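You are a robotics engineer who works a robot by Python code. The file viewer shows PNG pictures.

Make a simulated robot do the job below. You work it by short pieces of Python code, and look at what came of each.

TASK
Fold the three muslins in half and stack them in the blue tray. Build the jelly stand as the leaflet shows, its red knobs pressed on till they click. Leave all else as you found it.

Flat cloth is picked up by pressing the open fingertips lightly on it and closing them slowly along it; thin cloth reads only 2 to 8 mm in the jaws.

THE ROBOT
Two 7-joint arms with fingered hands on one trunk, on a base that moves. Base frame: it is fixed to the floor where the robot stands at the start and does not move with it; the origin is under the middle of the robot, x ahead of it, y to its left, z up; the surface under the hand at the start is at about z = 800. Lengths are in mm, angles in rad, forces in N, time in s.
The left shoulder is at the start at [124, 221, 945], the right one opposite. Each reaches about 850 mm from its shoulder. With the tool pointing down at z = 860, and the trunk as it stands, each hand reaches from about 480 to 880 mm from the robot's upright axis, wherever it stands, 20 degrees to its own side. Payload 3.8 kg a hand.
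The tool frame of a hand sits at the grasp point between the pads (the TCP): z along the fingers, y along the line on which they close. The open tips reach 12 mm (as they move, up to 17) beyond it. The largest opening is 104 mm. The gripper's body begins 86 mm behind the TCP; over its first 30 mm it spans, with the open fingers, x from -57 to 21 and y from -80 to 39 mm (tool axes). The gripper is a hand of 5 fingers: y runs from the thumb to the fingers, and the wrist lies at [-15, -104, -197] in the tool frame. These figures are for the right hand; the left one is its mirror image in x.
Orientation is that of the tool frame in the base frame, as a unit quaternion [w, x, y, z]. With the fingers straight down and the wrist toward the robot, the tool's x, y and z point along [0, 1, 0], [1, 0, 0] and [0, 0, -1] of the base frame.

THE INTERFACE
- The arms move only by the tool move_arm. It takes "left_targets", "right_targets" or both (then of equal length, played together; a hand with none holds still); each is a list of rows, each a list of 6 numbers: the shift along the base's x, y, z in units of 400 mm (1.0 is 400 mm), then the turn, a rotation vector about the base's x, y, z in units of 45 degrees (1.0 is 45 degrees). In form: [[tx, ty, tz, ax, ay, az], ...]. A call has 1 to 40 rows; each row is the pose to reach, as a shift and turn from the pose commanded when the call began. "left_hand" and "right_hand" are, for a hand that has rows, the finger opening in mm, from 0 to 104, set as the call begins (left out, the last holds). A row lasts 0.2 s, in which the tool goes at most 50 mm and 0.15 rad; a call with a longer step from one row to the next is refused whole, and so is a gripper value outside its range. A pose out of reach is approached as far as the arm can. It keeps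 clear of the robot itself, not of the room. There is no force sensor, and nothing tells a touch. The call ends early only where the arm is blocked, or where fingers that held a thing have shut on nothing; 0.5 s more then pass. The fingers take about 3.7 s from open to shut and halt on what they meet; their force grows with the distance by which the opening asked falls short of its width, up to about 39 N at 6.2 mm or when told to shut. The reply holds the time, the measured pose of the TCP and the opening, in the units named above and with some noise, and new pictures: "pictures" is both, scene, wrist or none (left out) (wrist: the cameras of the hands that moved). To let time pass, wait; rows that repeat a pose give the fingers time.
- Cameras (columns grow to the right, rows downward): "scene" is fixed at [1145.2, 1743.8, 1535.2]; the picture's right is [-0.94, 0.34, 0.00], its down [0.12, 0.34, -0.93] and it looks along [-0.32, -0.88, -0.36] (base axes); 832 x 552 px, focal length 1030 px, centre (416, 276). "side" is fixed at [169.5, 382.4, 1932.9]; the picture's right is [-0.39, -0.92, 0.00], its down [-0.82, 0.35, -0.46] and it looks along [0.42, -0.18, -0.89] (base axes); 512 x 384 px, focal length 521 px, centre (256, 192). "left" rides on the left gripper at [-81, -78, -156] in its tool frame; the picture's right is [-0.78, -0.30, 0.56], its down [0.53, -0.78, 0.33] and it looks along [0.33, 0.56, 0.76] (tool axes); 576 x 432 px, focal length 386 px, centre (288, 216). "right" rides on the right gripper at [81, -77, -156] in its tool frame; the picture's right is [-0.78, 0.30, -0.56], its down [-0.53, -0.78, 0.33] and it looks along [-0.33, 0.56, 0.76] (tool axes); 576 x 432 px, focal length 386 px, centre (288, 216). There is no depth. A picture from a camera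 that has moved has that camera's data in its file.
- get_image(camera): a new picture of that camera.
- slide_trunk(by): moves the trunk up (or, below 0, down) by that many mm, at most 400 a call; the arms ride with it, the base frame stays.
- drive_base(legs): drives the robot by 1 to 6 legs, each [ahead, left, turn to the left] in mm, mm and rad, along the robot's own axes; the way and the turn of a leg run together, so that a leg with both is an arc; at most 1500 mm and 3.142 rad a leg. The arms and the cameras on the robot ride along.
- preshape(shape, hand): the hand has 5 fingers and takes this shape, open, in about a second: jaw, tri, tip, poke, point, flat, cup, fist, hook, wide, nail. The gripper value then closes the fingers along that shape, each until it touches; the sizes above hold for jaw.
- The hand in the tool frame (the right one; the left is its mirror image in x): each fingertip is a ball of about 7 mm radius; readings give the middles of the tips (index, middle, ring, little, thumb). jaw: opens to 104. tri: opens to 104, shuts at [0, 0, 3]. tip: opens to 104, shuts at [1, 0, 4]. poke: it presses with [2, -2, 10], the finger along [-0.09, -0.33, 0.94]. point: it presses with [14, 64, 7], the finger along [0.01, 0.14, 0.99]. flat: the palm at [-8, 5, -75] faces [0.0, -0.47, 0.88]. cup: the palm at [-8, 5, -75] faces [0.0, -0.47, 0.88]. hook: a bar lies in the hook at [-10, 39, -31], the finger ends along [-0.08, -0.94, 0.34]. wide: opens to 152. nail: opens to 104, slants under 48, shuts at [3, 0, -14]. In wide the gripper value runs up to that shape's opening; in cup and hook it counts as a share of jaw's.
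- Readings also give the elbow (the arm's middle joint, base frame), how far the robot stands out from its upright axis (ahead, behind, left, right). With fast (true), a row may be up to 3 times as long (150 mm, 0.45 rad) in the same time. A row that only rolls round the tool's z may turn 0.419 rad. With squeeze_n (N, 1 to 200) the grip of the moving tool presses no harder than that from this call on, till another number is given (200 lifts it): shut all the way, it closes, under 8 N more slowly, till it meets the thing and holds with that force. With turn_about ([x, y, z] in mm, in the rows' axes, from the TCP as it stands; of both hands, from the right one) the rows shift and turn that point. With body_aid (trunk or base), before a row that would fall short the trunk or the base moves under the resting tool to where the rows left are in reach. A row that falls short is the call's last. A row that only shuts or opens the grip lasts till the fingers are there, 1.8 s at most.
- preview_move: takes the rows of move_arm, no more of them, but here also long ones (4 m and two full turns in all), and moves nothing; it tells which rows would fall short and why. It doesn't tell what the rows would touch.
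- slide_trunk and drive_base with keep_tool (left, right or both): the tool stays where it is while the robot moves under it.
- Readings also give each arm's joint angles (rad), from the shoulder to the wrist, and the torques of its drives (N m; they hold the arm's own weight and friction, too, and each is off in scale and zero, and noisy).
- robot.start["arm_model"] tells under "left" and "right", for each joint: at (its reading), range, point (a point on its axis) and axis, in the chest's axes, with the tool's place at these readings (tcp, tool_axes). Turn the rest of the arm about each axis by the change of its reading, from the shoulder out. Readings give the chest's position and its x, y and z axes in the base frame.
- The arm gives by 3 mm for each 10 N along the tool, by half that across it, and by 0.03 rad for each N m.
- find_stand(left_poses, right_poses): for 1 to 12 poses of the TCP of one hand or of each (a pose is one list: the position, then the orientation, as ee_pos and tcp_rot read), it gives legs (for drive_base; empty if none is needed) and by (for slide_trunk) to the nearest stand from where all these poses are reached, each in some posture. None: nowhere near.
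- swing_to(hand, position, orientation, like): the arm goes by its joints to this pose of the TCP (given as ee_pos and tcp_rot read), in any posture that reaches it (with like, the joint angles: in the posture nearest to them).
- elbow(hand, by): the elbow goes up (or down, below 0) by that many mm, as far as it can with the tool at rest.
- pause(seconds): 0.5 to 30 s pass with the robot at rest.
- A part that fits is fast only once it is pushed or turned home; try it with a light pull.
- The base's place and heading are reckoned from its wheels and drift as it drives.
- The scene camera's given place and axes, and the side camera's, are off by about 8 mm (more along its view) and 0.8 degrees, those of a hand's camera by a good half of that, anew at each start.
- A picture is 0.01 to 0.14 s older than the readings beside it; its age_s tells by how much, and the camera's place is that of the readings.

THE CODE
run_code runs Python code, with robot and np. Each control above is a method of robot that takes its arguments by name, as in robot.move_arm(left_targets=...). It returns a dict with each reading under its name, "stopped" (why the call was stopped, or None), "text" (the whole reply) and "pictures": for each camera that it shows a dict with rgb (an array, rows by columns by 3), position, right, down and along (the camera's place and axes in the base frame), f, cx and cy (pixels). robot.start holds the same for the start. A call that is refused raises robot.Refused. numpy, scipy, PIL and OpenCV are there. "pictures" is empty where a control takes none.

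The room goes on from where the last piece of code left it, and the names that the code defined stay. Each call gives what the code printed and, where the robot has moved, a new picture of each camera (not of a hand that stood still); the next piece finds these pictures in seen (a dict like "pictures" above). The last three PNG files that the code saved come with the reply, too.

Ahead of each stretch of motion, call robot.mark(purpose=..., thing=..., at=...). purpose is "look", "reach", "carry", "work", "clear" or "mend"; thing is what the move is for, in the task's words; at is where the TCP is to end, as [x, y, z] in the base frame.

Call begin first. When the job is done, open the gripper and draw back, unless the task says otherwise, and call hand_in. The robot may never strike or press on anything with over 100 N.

Request:
begin()

```text
The code runs in /workdir/runs/start0.
clock: 0.0
left_ee_pos: [508.1, 308.8, 1058.0]
left_tcp_rot: [-0.001, 0.708, 0.707, 0.003]
left_finger_gap: 103.7
left_shape: jaw
left_fingertips: [[-6.9, 58.3, 2.9], [10.7, 58.6, 4.9], [27.8, 60.2, 0.0], [42.8, 56.7, -19.5], [0.1, -58.8, 2.3]]
left_joint angles: [2.688, 1.208, -1.408, 1.813, 1.639, -1.772, 0.609]
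left_joint torques: [7.08, -4.05, 9.35, -2.01, -0.5, 0.38, 0.04]
left_elbow: [220.0, 484.0, 1032.9]
right_ee_pos: [470.0, -147.3, 1129.1]
right_tcp_rot: [0.002, 0.709, 0.705, -0.003]
right_finger_gap: 103.7
right_shape: jaw
right_fingertips: [[5.3, 58.1, 3.0], [-12.0, 59.0, 4.3], [-28.2, 59.4, -0.1], [-43.1, 57.4, -18.9], [-0.1, -58.7, 1.2]]
right_joint angles: [2.838, 0.761, -1.374, 1.691, -1.377, 1.894, -2.166]
right_joint torques: [8.85, -1.83, 4.54, -3.33, -0.62, -0.57, -0.21]
right_elbow: [272.0, -401.1, 1123.1]
trunk travel left (down, up): [-56.0, 400.0]
robot x, y, heading: [5.8, 2.0, -0.002]
stands out: [580.0, 320.0, 550.0, 470.0]
chest position: [87.4, 0.1, 960.6]
chest axes: [[0.9149, 0.0, -0.4036], [0.0, 1.0, -0.0001], [0.4036, 0.0001, 0.9149]]
at 0 s; pictures: scene, right, left, side
```

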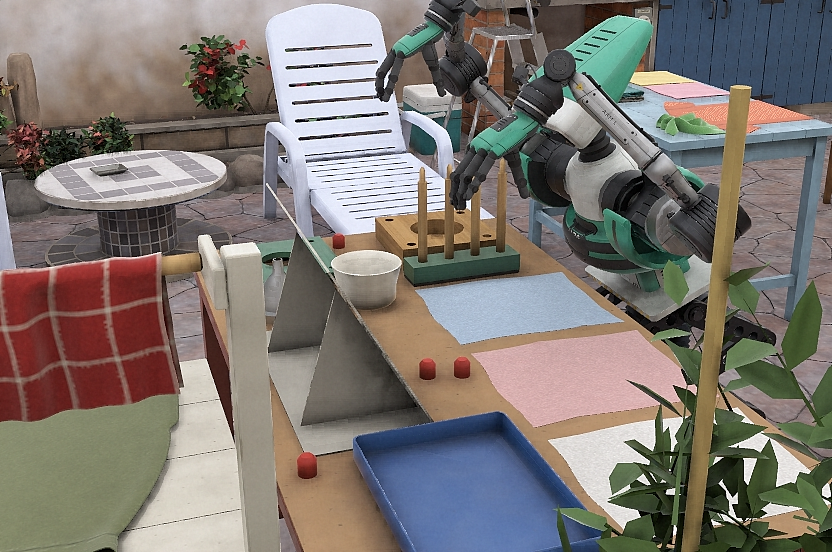

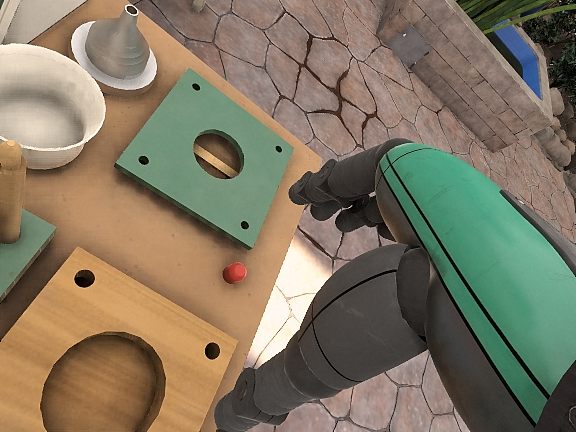

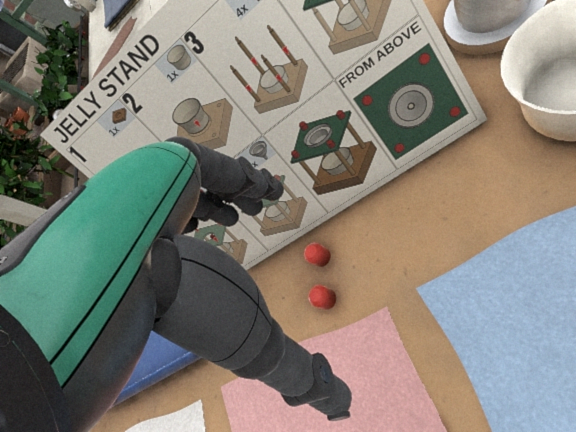

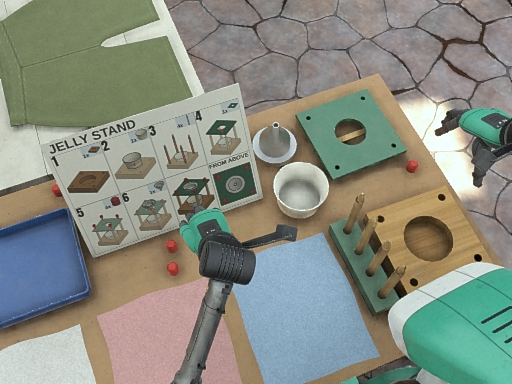

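```python
from PIL import Image
import cv2, os, json
print(robot.start.keys())
P=robot.start['pictures']
for k,v in P.items():
    print(k,{a:(b if a!='rgb' else b.shape) for a,b in v.items()})
def crop(img,box,s,name):
    im=Image.fromarray(img).crop(box)
    im=im.resize((int(im.width*s),int(im.height*s)),Image.BICUBIC); im.save(name)
crop(P['side']['rgb'],(30,70,280,270),5,'a.png')
crop(P['left']['rgb'],(30,0,500,290),3,'b.png')
crop(P['side']['rgb'],(240,60,512,330),4,'c.png')
print(robot.start['arm_model'])
```

```text
dict_keys(['stopped', 'text', 'clock', 'left_ee_pos', 'left_tcp_rot', 'left_finger_gap', 'left_shape', 'left_fingertips', 'left_joint angles', 'left_joint torques', 'left_elbow', 'right_ee_pos', 'right_tcp_rot', 'right_finger_gap', 'right_shape', 'right_fingertips', 'right_joint angles', 'right_joint torques', 'right_elbow', 'trunk travel left (down, up)', 'robot x, y, heading', 'stands out', 'chest position', 'chest axes', 'pictures', 'arm_model'])
scene {'position': array([1145.2, 1743.8, 1535.2]), 'right': array([-0.9389,  0.3443,  0.    ]), 'down': array([ 0.1248,  0.3404, -0.932 ]), 'along': array([-0.3209, -0.875 , -0.3625]), 'f': 1030.0, 'cx': 416.0, 'cy': 276.0, 'age_s': 0.078, 'rgb': (552, 832, 3)}
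right {'position': array([ 392.8,  -65. , 1284.7]), 'right': array([ 0.2923, -0.7734,  0.5625]), 'down': array([-0.7801, -0.533 , -0.3275]), 'along': array([ 0.5532, -0.343 , -0.7592]), 'f': 386.3, 'cx': 288.0, 'cy': 216.0, 'age_s': 0.073, 'rgb': (432, 576, 3)}
left {'position': array([ 429.9,  226.8, 1212.6]), 'right': array([-0.2951, -0.7732, -0.5613]), 'down': array([-0.7742,  0.5378, -0.3337]), 'along': array([ 0.5598,  0.3361, -0.7573]), 'f': 386.3, 'cx': 288.0, 'cy': 216.0, 'age_s': 0.093, 'rgb': (432, 576, 3)}
side {'position': array([ 169.5,  382.4, 1932.9]), 'right': array([-0.3942, -0.919 ,  0.    ]), 'down': array([-0.8181,  0.3509, -0.4557]), 'along': array([ 0.4188, -0.1796, -0.8902]), 'f': 521.0, 'cx': 256.0, 'cy': 192.0, 'age_s': 0.076, 'rgb': (384, 512, 3)}
{'left': {'at': [2.68711, 1.20847, -1.40831, 1.81357, 1.63817, -1.77238, 0.60895], 'range': [[-1.15192, 2.96706], [-0.40143, 2.56563], [-2.56563, 2.56563], [0.03491, 2.51327], [-2.86234, 2.86234], [-2.00713, 2.00713], [-3.00197, 3.00197]], 'point': [[39.6, 152.0, 0.1], [39.6, 221.1, 0.2], [53.2, 303.0, 28.1], [92.6, 483.8, 119.8], [121.5, 448.9, 219.0], [169.3, 323.0, 396.8], [217.4, 323.2, 370.2]], 'axis': [[0.0, -1.0, 0.0], [-0.8986, 0.0, 0.4387], [-0.1555, -0.9351, -0.3185], [0.9532, -0.0573, -0.297], [-0.2144, 0.5644, -0.7972], [-0.277, -0.8178, -0.5045], [-0.8748, -0.0027, 0.4846]], 'slides': [False, False, False, False, False, False, False], 'tcp': [345.0, 308.8, 259.1], 'tool_axes': [[-0.0003, 1.0, 0.005], [0.9134, -0.0018, 0.407], [0.407, 0.0047, -0.9134]]}, 'right': {'at': [2.83721, 0.76044, -1.37427, 1.6914, -1.37724, 1.89316, -2.16578], 'range': [[-1.15192, 2.96706], [-0.40143, 2.56563], [-2.56563, 2.56563], [0.03491, 2.51327], [-2.86234, 2.86234], [-2.00713, 2.00713], [-3.00197, 3.00197]],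 'point': [[39.6, -152.1, 0.1], [39.6, -221.1, 0.1], [58.6, -281.5, 60.7], [103.4, -401.4, 222.8], [108.8, -336.4, 310.2], [106.5, -160.6, 447.4], [154.5, -161.0, 420.5]], 'axis': [[0.0, -1.0, 0.0], [0.9541, 0.0, -0.2994], [0.217, -0.6892, 0.6913], [-0.976, -0.1415, 0.1652], [-0.0101, 0.7883, 0.6152], [-0.4009, 0.5604, -0.7247], [0.8721, -0.0088, -0.4893]], 'slides': [False, False, False, False, False, False, False], 'tcp': [281.5, -147.5, 308.7], 'tool_axes': [[0.0076, 1.0, -0.0044], [0.9156, -0.0052, 0.402], [0.402, -0.0071, -0.9156]]}}
at 0 s; pictures: a.png, b.png, c.png
```

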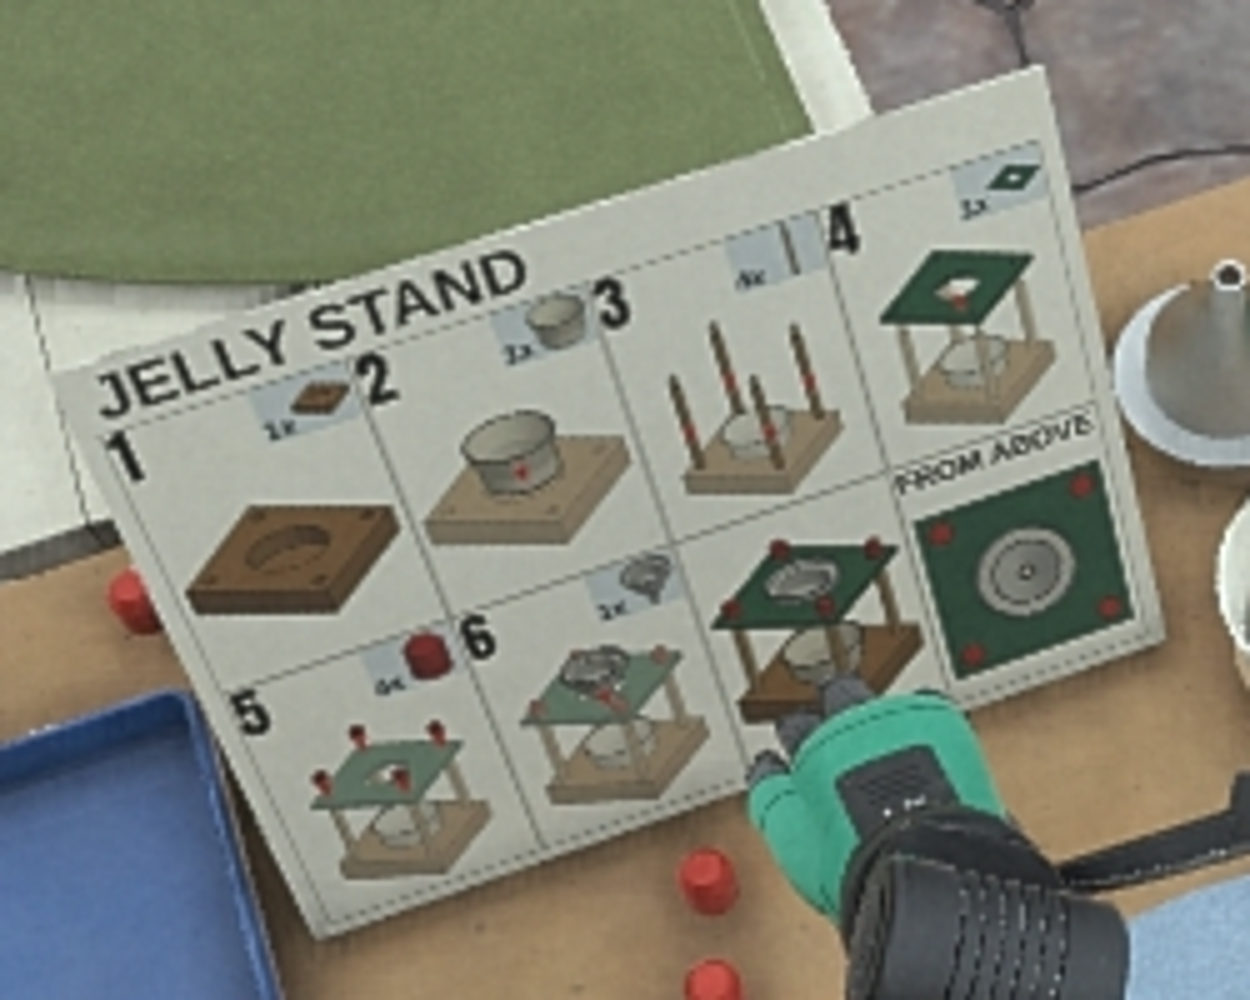

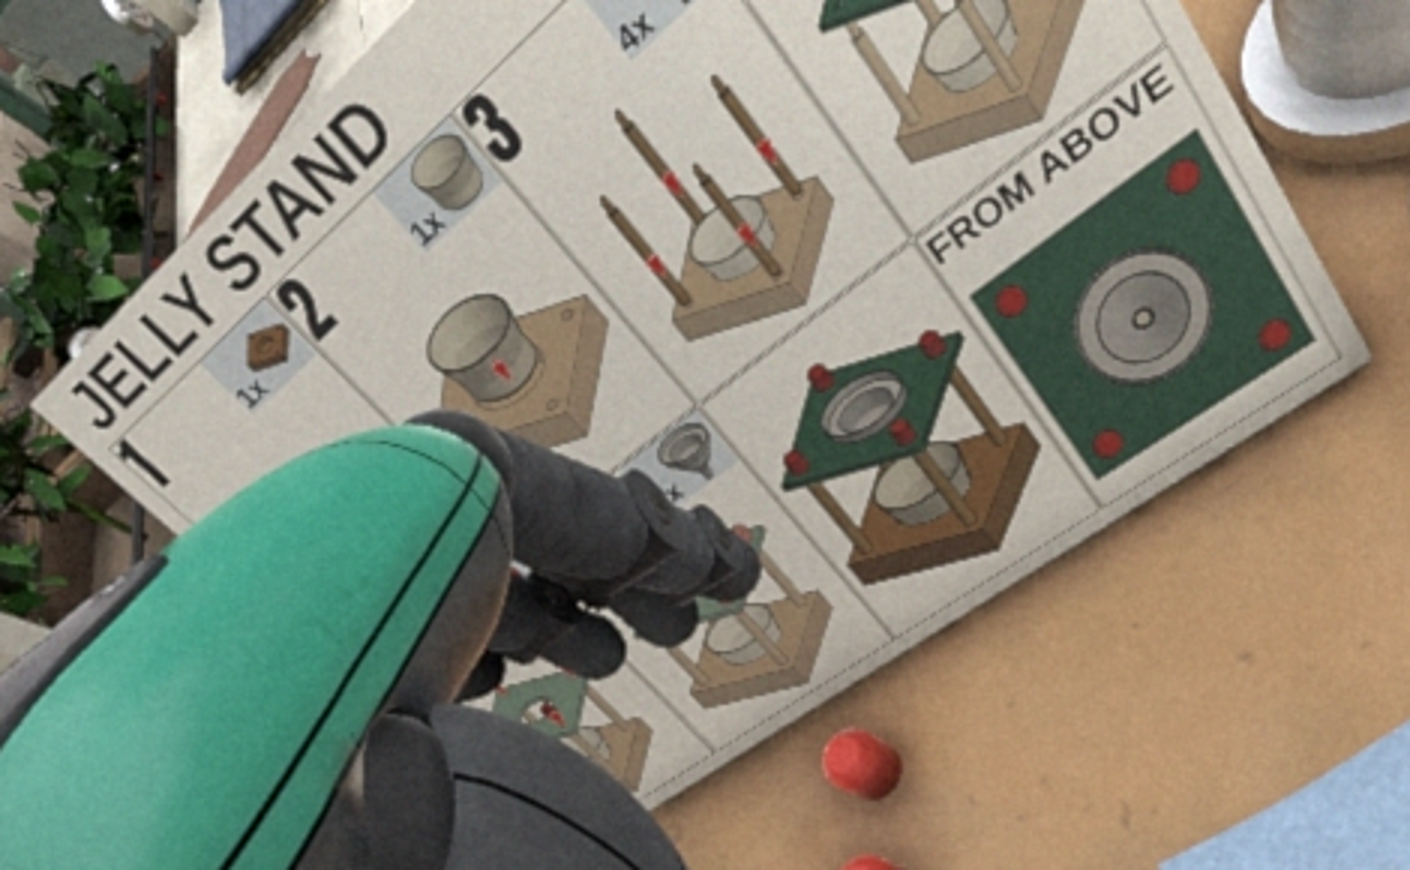

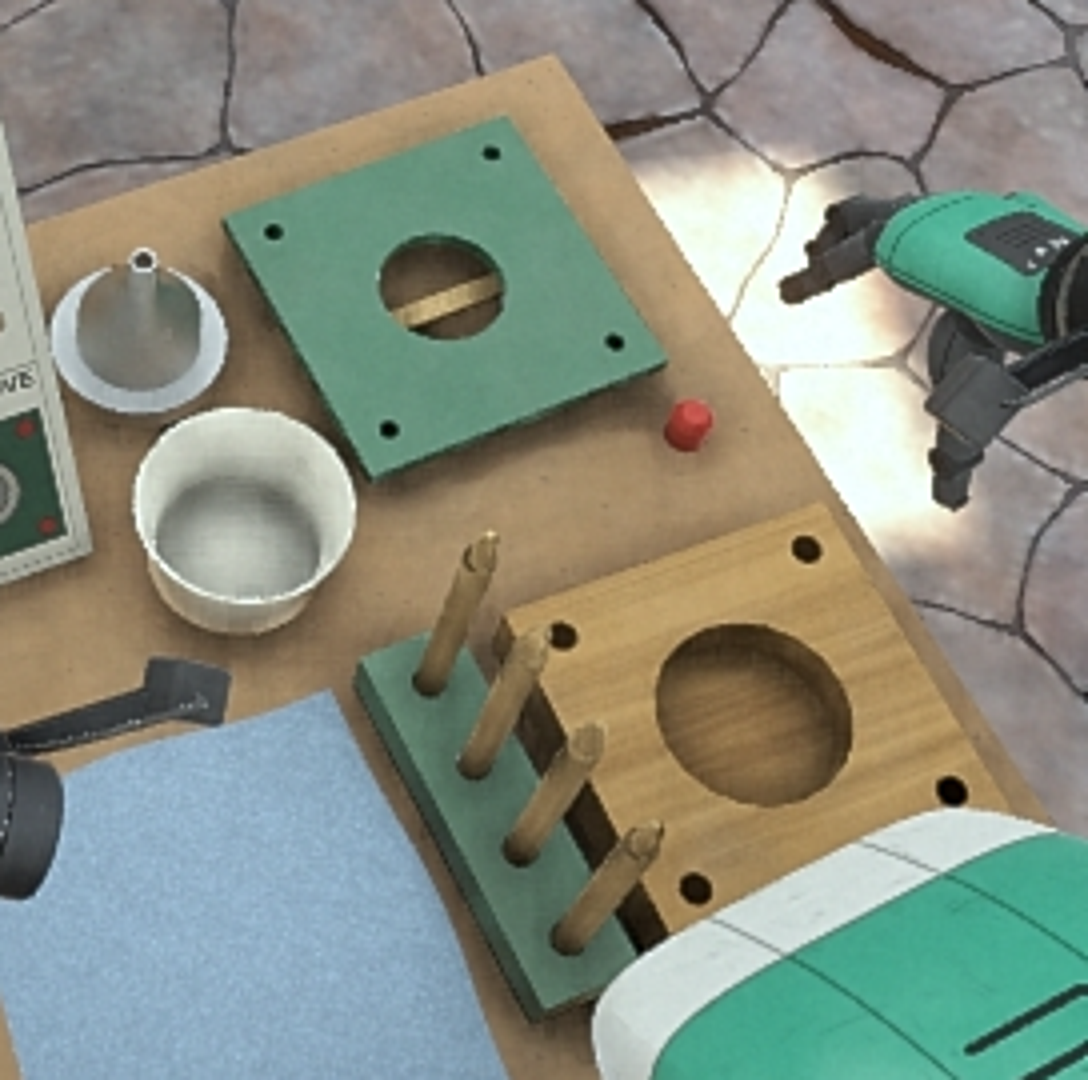

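```python
def avg(cam,n=6):
    ps=[robot.get_image(camera=cam)['pictures'][cam] for _ in range(n)]
    p=dict(ps[0]); p['rgb']=np.mean([q['rgb'].astype(float) for q in ps],0).round().astype(np.uint8)
    for k in ['position','right','down','along']:
        p[k]=np.mean([q[k] for q in ps],0)
    return p
S0={c:avg(c,6) for c in ['scene','side','left','right']}
def ray(p,u,v):
    d=np.array(p['along'])+np.array(p['right'])*(u-p['cx'])/p['f']+np.array(p['down'])*(v-p['cy'])/p['f']
    return d/np.linalg.norm(d)
def onz(p,u,v,z):
    d=ray(p,u,v); o=np.array(p['position']); return o+d*(z-o[2])/d[2]
def proj(p,X):
    X=np.array(X,float)-p['position']; w=X@p['along']
    return np.stack([p['cx']+p['f']*(X@p['right'])/w, p['cy']+p['f']*(X@p['down'])/w],-1)
def tri(obs):
    A=np.zeros((3,3));b=np.zeros(3)
    for p,u,v in obs:
        d=ray(p,u,v);M=np.eye(3)-np.outer(d,d);A+=M;b+=M@p['position']
    X=np.linalg.solve(A,b)
    return X,[ (proj(p,X)-[u,v]).round(1) for p,u,v in obs]
from PIL import ImageDraw
def zoom(p,box,s,name,pts=None,grid=20):
    img=p['rgb'] if isinstance(p,dict) else p
    im=Image.fromarray(img).crop(box)
    im=im.resize((int(im.width*s),int(im.height*s)),Image.BICUBIC)
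    d=ImageDraw.Draw(im)
    if grid:
        for u in range((box[0]//grid+1)*grid,box[2],grid):
            x=(u-box[0]+.5)*s; d.line([x,0,x,8],fill=(255,255,0)); d.text((x+2,8),str(u),fill=(255,255,0))
            for v in range((box[1]//grid+1)*grid,box[3],grid):
                y=(v-box[1]+.5)*s; d.line([x-2,y,x+2,y],fill=(255,0,255)); d.line([x,y-2,x,y+2],fill=(255,0,255))
        for v in range((box[1]//grid+1)*grid,box[3],grid):
            y=(v-box[1]+.5)*s; d.line([0,y,8,y],fill=(255,255,0)); d.text((10,y-5),str(v),fill=(255,255,0))
    if pts is not None:
        for u,v in pts:
            x=(u-box[0]+.5)*s;y=(v-box[1]+.5)*s
            d.ellipse([x-2,y-2,x+2,y+2],fill=(0,255,255))
    im.save(name)
zoom(S0['scene'],(240,150,560,340),4.5,'a.png')
zoom(S0['scene'],(260,260,832,552),2.6,'b.png')
zoom(S0['right'],(0,0,340,432),3,'c.png')
```

```text
at 0 s; pictures: a.png, b.png, c.png
```

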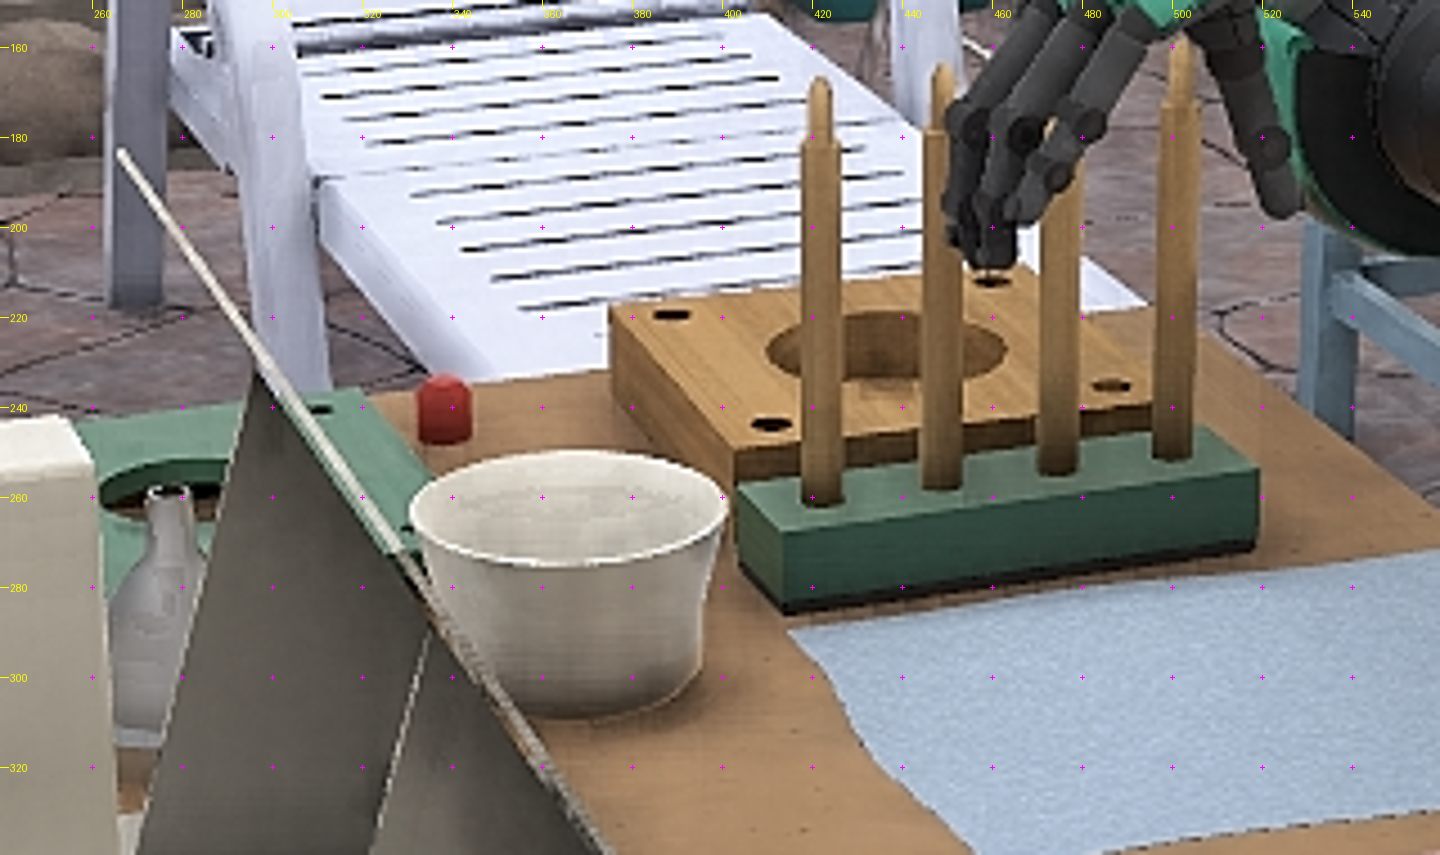

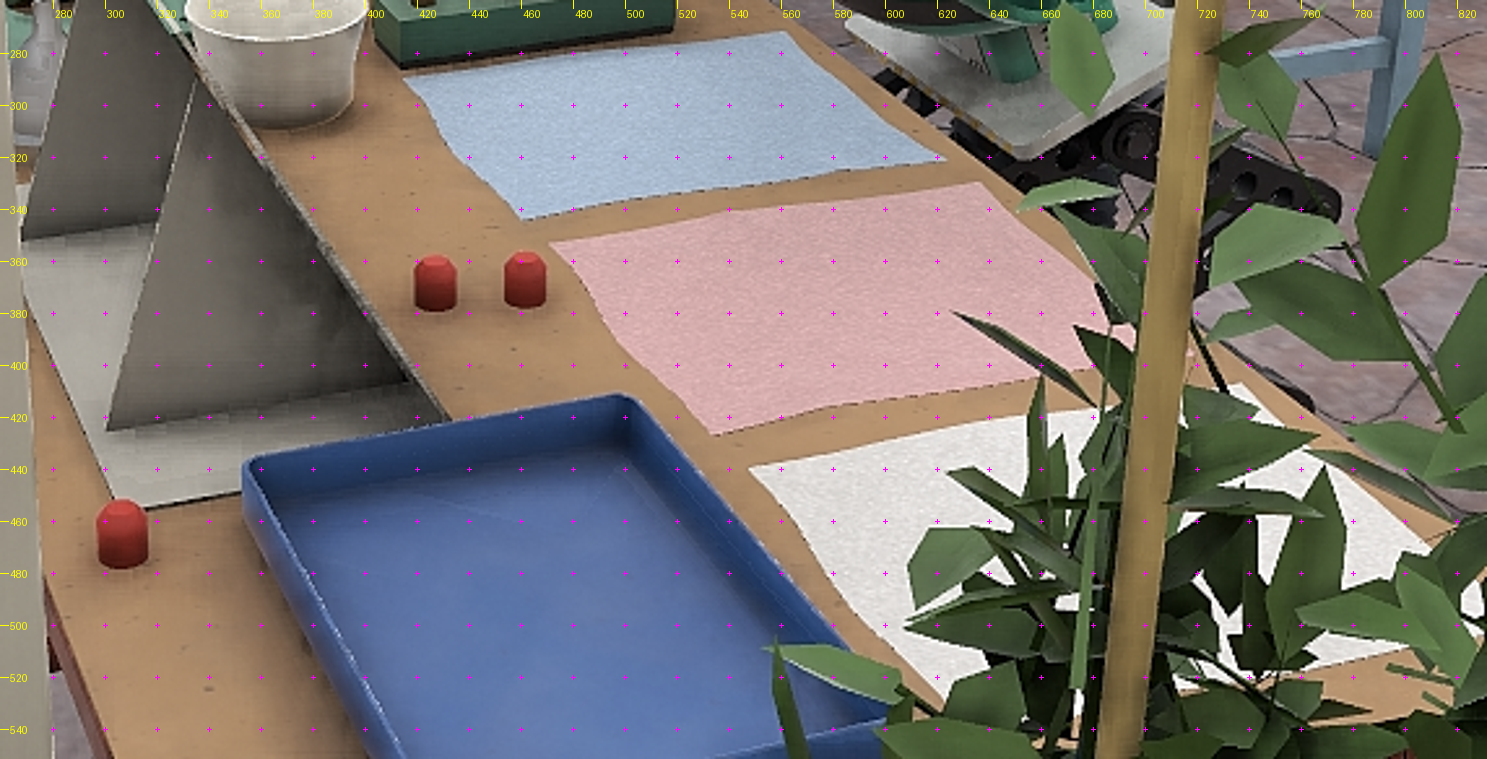

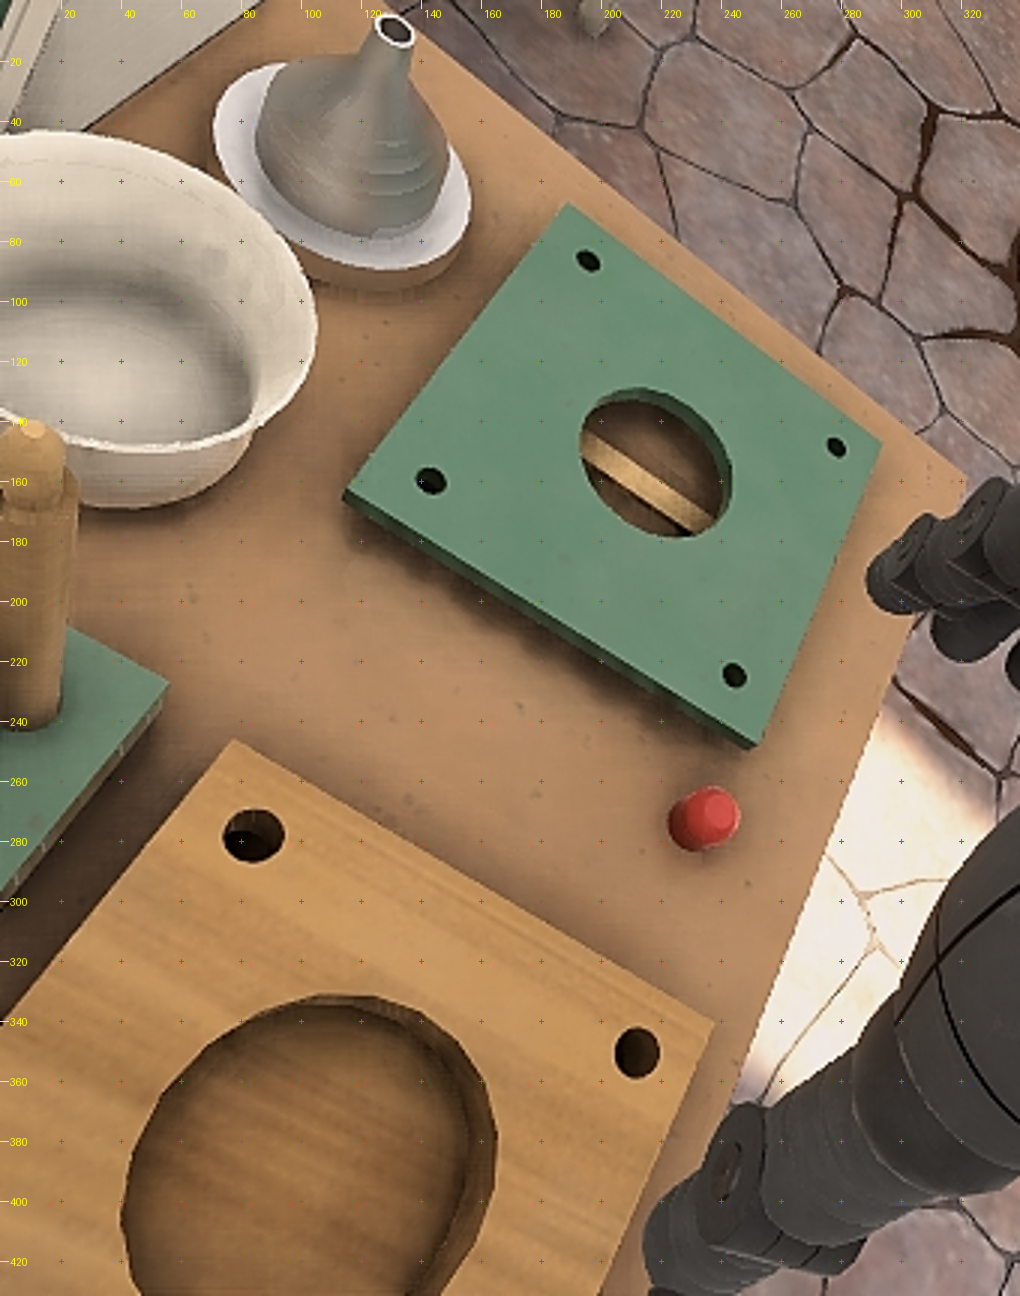

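```python
zoom(S0['side'],(240,60,512,330),5,'a.png')
zoom(S0['side'],(0,160,400,384),3.8,'b.png')
zoom(S0['left'],(100,0,576,432),3,'c.png')
```

```text
at 0 s; pictures: a.png, b.png, c.png
```

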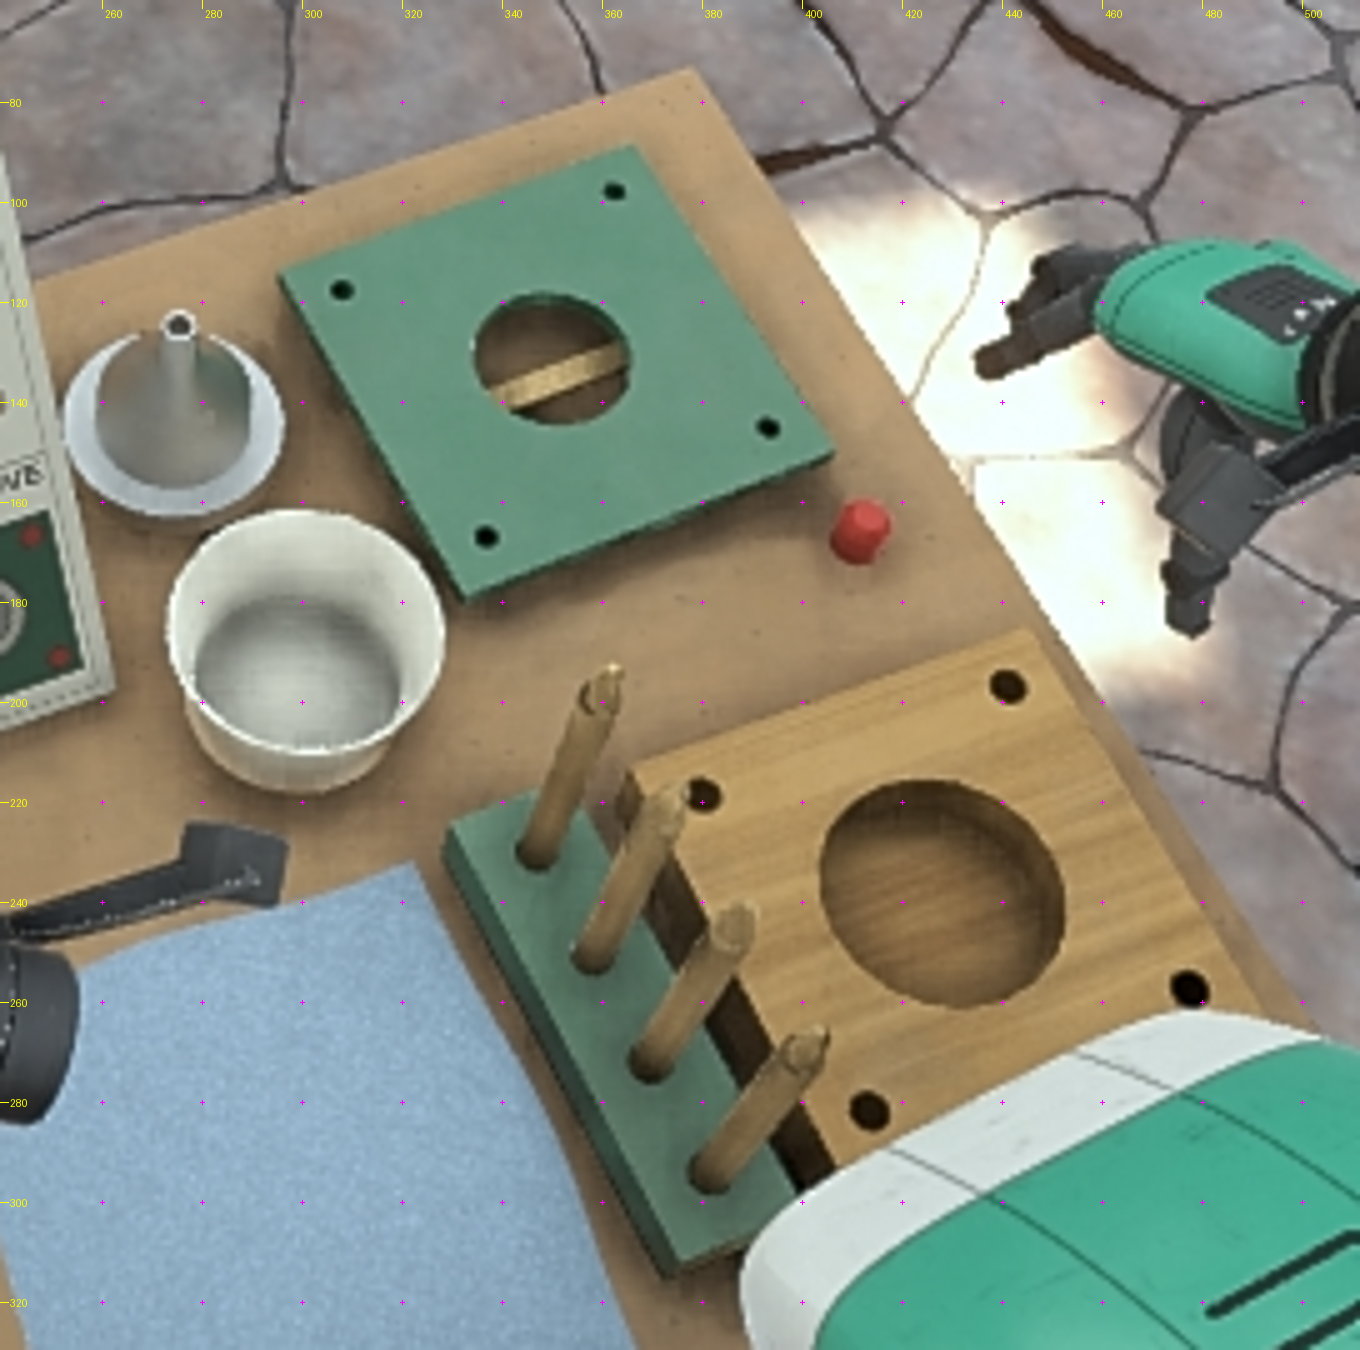

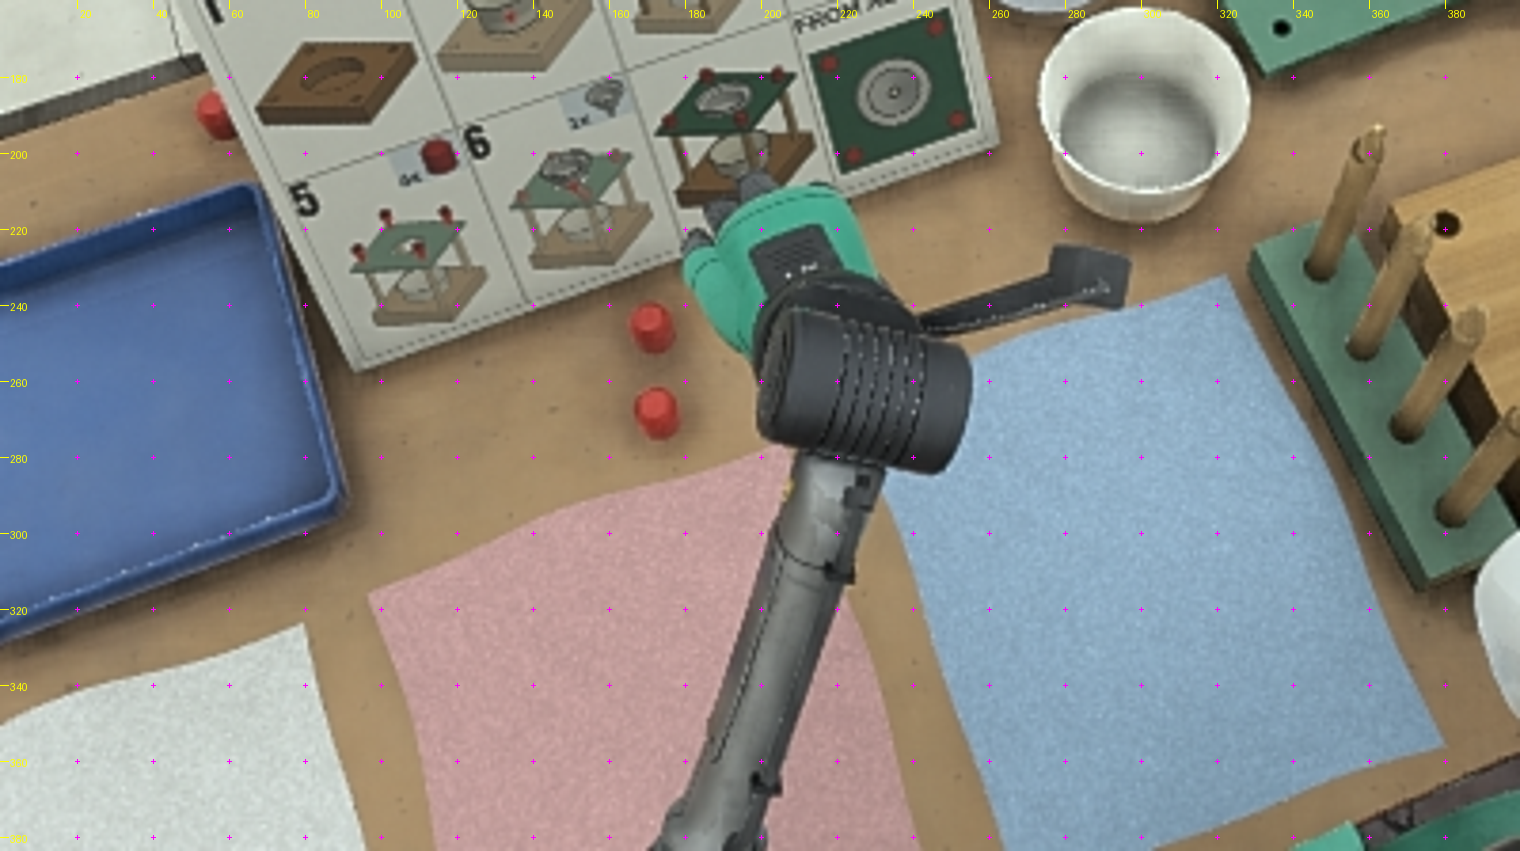

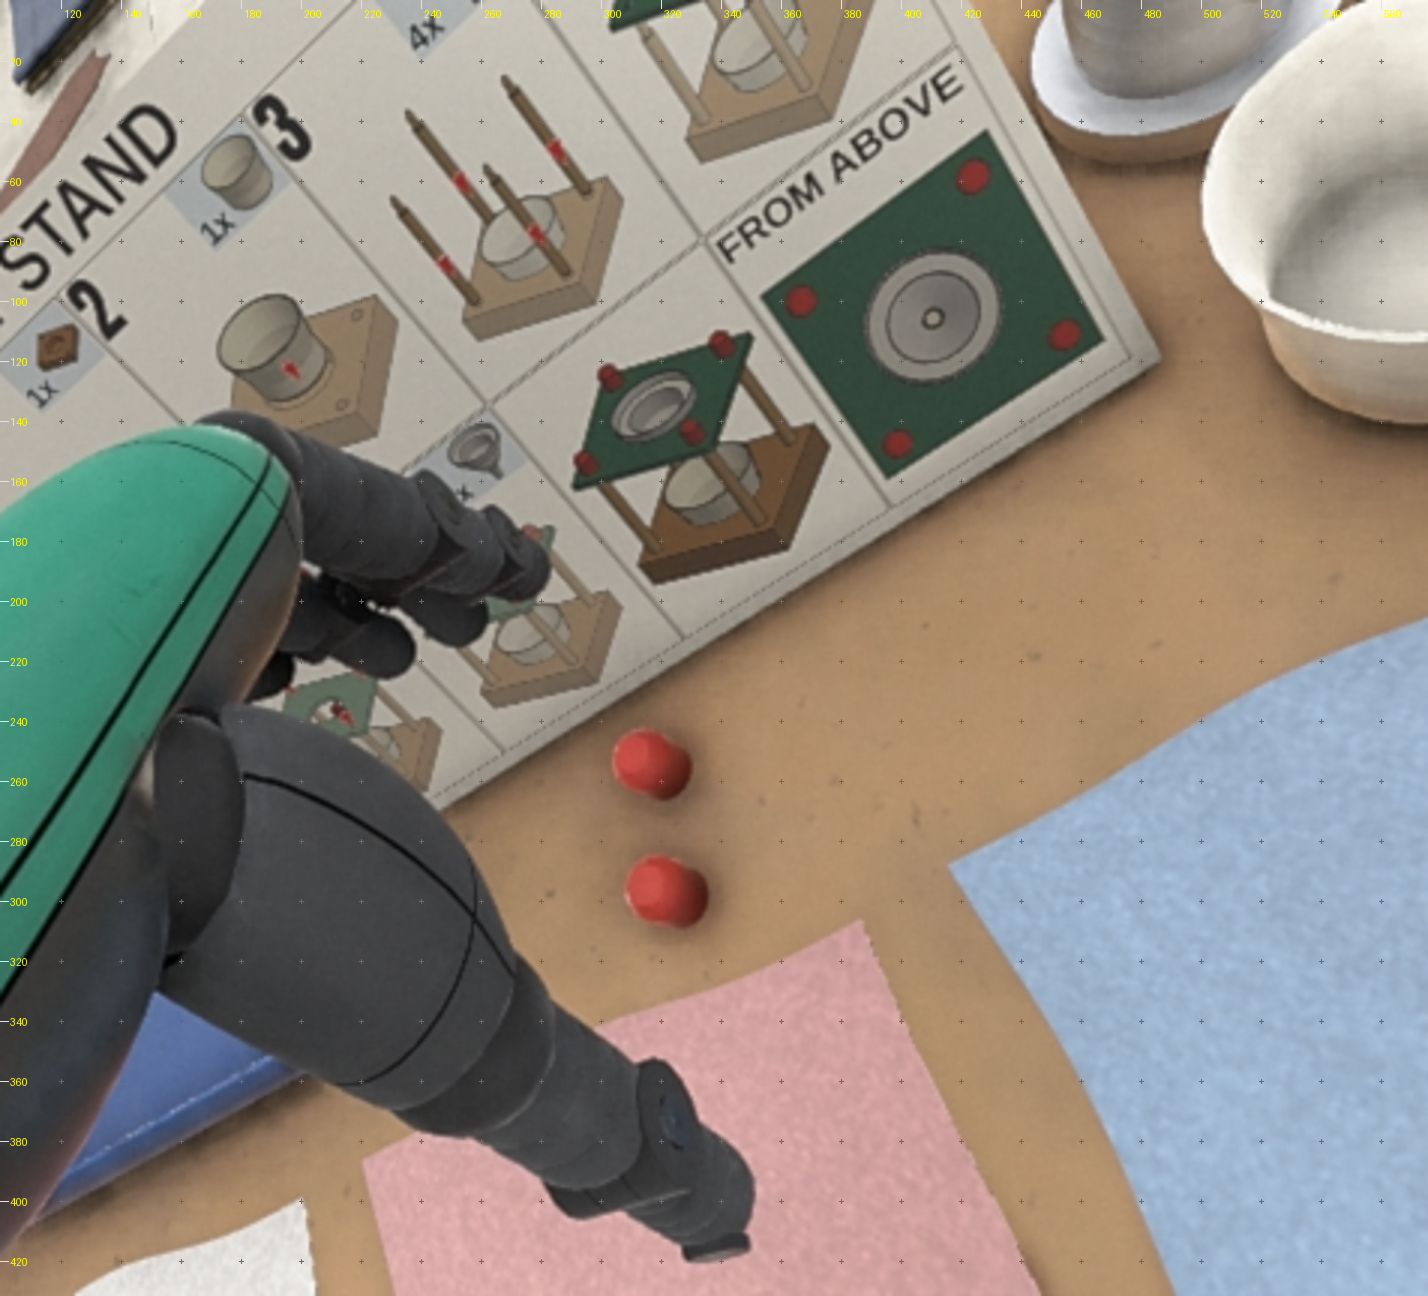

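```python
from scipy.spatial.transform import Rotation as Rot
from scipy.optimize import least_squares
def cv(box,s,d): return {k:(v[0]/s+box[0],v[1]/s+box[1]) for k,v in d.items()}
O={}
O['scene']={**cv((240,150),4.5,dict(bh_fr=(671,315),bh_nr=(991,281),bh_fl=(771,424),bh_nl=(1111,385),p1=(821,78),p2=(942,64),p4=(1184,36),k4=(445,380),ph_nr=(319,409),pc_nr=(360,389),fun=(170,492))),
 **cv((260,260),2.6,dict(b_fr=(402,78),b_nr=(786,31),b_nl=(948,159),b_fl=(522,220),k_fr=(549,243),k_nr=(981,182),k_fl=(712,435),w_fr=(748,468),w_nr=(1243,383),k1=(436,260),k2=(526,257),k3=(122,506)))}
O['side']={**cv((240,60),5,dict(ph_fl=(342,290),ph_fr=(614,191),ph_nr=(768,427),ph_nl=(486,537),pc_fl=(278,277),pc_fr=(634,144),pc_nr=(834,452),pc_nl=(467,598),bh_fl=(703,795),bh_fr=(1008,686),bh_nr=(1189,989),bh_nl=(869,1111),k4=(868,516),fun=(179,325),p1=(612,670),p2=(678,793),p4=(819,1035),b_fr=(413,861))),
 **cv((0,160),3.8,dict(k1=(649,318),k2=(655,403),k_fl=(368,596),w_fr=(303,623),b_nr=(1446,746),lf_r=(999,146)))}
O['left']=cv((100,0),3,dict(k1=(632,759),k2=(645,889),b_fl=(948,865),k_fr=(862,919),k_fl=(362,1162),w_fr=(302,1197),lf_r=(1163,357)))
O['right']=cv((0,0),3,dict(ph_fl=(588,261),ph_fr=(836,447),ph_nr=(734,675),ph_nl=(431,480),pc_fl=(567,203),pc_fr=(882,442),pc_nr=(757,743),pc_nl=(343,492),bh_fl=(254,836),bh_fr=(637,1052),k4=(718,808),fun=(395,30),p1=(32,430)))
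def corr(p,x):
    q=dict(p); B=np.stack([p['right'],p['down'],p['along']],1)
    U,_,Vt=np.linalg.svd(B); B=U@Vt
    q['position']=np.array(p['position'])+B@x[:3]
    B2=B@Rot.from_rotvec(x[3:6]).as_matrix()
    q['right'],q['down'],q['along']=B2.T
    return q
cams=['scene','side','left','right']
names=[n for n in sorted(set(sum([list(o) for o in O.values()],[]))) if sum(n in O[c] for c in cams)>1]
X0=np.array([tri([(S0[c],*O[c][n]) for c in cams if n in O[c]])[0] for n in names])
sig={'scene':[5,5,8,.009,.009,.009],'side':[5,5,8,.009,.009,.009],'left':[3.5]*3+[.006]*3,'right':[3.5]*3+[.006]*3}
tablepts=[n for n in names if n[:2] in('b_','k_','w_')]
def res(x):
    r=[];X=x[25:].reshape(-1,3)
    for i,c in enumerate(cams):
        q=corr(S0[c],x[6*i:6*i+6]); r+=list(x[6*i:6*i+6]/sig[c])
        for j,n in enumerate(names):
            if n in O[c]: r+=list((proj(q,X[j])-O[c][n])/0.5)
    for n in tablepts: r.append((X[names.index(n),2]-x[24])/0.7)
    for grp in (['ph_fl','ph_fr','ph_nr','ph_nl','pc_fl','pc_fr','pc_nr','pc_nl'],['bh_fl','bh_fr','bh_nl','bh_nr'],['k1','k2','k4'],['p1','p2','p4']):
        z=np.array([X[names.index(n),2] for n in grp]); r+=list((z-z.mean())/0.5)
    return np.array(r)
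sol=least_squares(res,np.r_[np.zeros(24),800,X0.ravel()],x_scale='jac')
x=sol.x;print(sol.cost,x[24]);print(x[:24].reshape(4,6).round(4))
CX={c:x[6*i:6*i+6] for i,c in enumerate(cams)}
W=dict(zip(names,x[25:].reshape(-1,3)))
for j,n in enumerate(names): print(n,W[n].round(1),X0[j].round(0))
C0={c:corr(S0[c],CX[c]) for c in cams}
```

```text
18.376040841768983 797.9348203422272
[[-3.5518e+00 -9.9920e-01  3.2431e+00 -5.4000e-03 -6.0000e-03  7.9000e-03]
 [-4.8076e+00 -7.5540e-01 -3.3006e+00 -7.0000e-04  4.0000e-03 -3.0000e-04]
 [ 5.4260e-01  3.3212e+00 -2.2967e+00 -7.0000e-03  0.0000e+00  4.0000e-04]
 [ 8.7440e-01 -1.2180e-01  2.3981e+00  7.7000e-03 -3.5000e-03  4.0000e-04]]
b_fl [553.8 303.3 798. ] [548. 304. 809.]
b_fr [543.4  50.7 797.9] [535.  58. 812.]
b_nr [240.9  65.8 797.6] [236.  74. 814.]
bh_fl [504.9 -72.6 843.1] [497. -69. 855.]
bh_fr [ 497.5 -232.5  843.1] [ 490. -224.  858.]
bh_nl [345.6 -65.  843.2] [339. -54. 861.]
bh_nr [ 338.1 -224.9  843.1] [ 332. -209.  862.]
fun [801.9  59.1 898.1] [792.  59. 905.]
k1 [644.1 389.9 825.4] [639. 388. 835.]
k2 [592.4 404.7 825.4] [588. 403. 835.]
k4 [ 610.6 -229.9  825.6] [ 600. -223.  839.]
k_fl [560.  593.3 797.9] [556. 591. 805.]
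k_fr [551.  340.2 798. ] [545. 340. 808.]
lf_r [676.4 146.  807.1] [661. 152. 842.]
p1 [ 511.4    9.6 1023. ] [ 504.   11. 1032.]
p2 [ 456.2   10.2 1022.9] [ 449.   18. 1036.]
p4 [ 348.7   11.3 1023.3] [ 342.   21. 1039.]
pc_fl [855.9 -25.7 825.4] [863. -28. 813.]
pc_fr [ 858.4 -234.4  825.6] [ 866. -241.  813.]
pc_nl [646.3 -26.5 825.5] [649. -28. 818.]
pc_nr [ 649.7 -234.7  825.4] [ 639. -228.  838.]
ph_fl [833.3 -50.5 825.5] [841. -54. 813.]
ph_fr [ 834.2 -210.4  825.5] [ 846. -219.  808.]
ph_nl [673.8 -51.1 825.5] [678. -54. 816.]
ph_nr [ 674.7 -211.1  825.6] [ 664. -205.  838.]
w_fr [558.5 631.8 798.1] [555. 630. 805.]
at 0 s; pictures: none, as the robot has not moved
```

```python
def ortho(p,z,xr,yr,s=1.0):
    xs=np.arange(xr[1],xr[0],-1/s); ys=np.arange(yr[1],yr[0],-1/s)
    Xg,Yg=np.meshgrid(xs,ys,indexing='ij')
    uv=proj(p,np.stack([Xg,Yg,np.full_like(Xg,z)],-1))-0.5
    return cv2.remap(p['rgb'],uv[...,0].astype(np.float32),uv[...,1].astype(np.float32),cv2.INTER_CUBIC)
def osave(p,z,xr,yr,s,name,g=50,pts=None):
    im=Image.fromarray(ortho(p,z,xr,yr,s)); d=ImageDraw.Draw(im)
    for X in range(int(np.ceil(xr[0]/g))*g,int(xr[1]),g):
        v=(xr[1]-X)*s; d.text((2,v-5),str(X),fill=(255,255,0))
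        for Y in range(int(np.ceil(yr[0]/g))*g,int(yr[1]),g):
            u=(yr[1]-Y)*s; d.line([u-2,v,u+2,v],fill=(255,0,255)); d.line([u,v-2,u,v+2],fill=(255,0,255))
    for Y in range(int(np.ceil(yr[0]/g))*g,int(yr[1]),g):
        d.text(((yr[1]-Y)*s-8,2),str(Y),fill=(255,255,0))
    if pts is not None:
        for X in pts:
            u=(yr[1]-X[1])*s;v=(xr[1]-X[0])*s; d.ellipse([u-2,v-2,u+2,v+2],fill=(0,255,255))
    im.save(name)
osave(C0['scene'],798,(100,1000),(-350,1100),1.05,'a.png')
osave(C0['side'],798,(100,1000),(-350,1100),1.05,'b.png')
sc,sd=C0['scene'],C0['side']
def sb(x,y): return (x/2.6+260,y/2.6+260)
def sa(x,y): return (x/4.5+240,y/4.5+150)
def da(x,y): return (x/5+240,y/5+60)
def db(x,y): return (x/3.8,y/3.8+160)
print('tray rim near-right',tri([(sc,*sb(626,394)),(sd,*db(338,492))]))
print('tray rim far-right',tri([(sc,*sb(248,461)),(sd,*db(254,186))]))
print('k3',onz(sc,*sb(122,506),825.5))
for n in ['b_nl','k_nr','w_nr']: print(n,onz(sc,*O['scene'][n],798))
print('leaflet top',tri([(sc,*sa(120,150)),(sd,1043/5+30,66/5+70)]))
print('leaf bl',onz(sd,*db(357,372),800))
```

```text
tray rim near-right (array([611.19614906, 587.93991081, 831.1193595 ]), [array([-0.7, -0.2]), array([-0.1,  0.5])])
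tray rim far-right (array([820.53977017, 584.30784574, 831.63448171]), [array([-0.1, -0. ]), array([-0. ,  0.1])])
k3 [889.53555456 594.03367609 825.5       ]
b_nl [250.86770555 318.34409406 798.        ]
k_nr [249.86258962 358.47588179 798.        ]
w_nr [256.27802731 647.31352184 798.        ]
leaflet top (array([ 829.29888556,  139.77755447, 1062.66844423]), [array([-0.4, -0.3]), array([-0. ,  0.4])])
leaf bl [692.65975624 563.05246835 800.        ]
at 0 s; pictures: a.png, b.png
```

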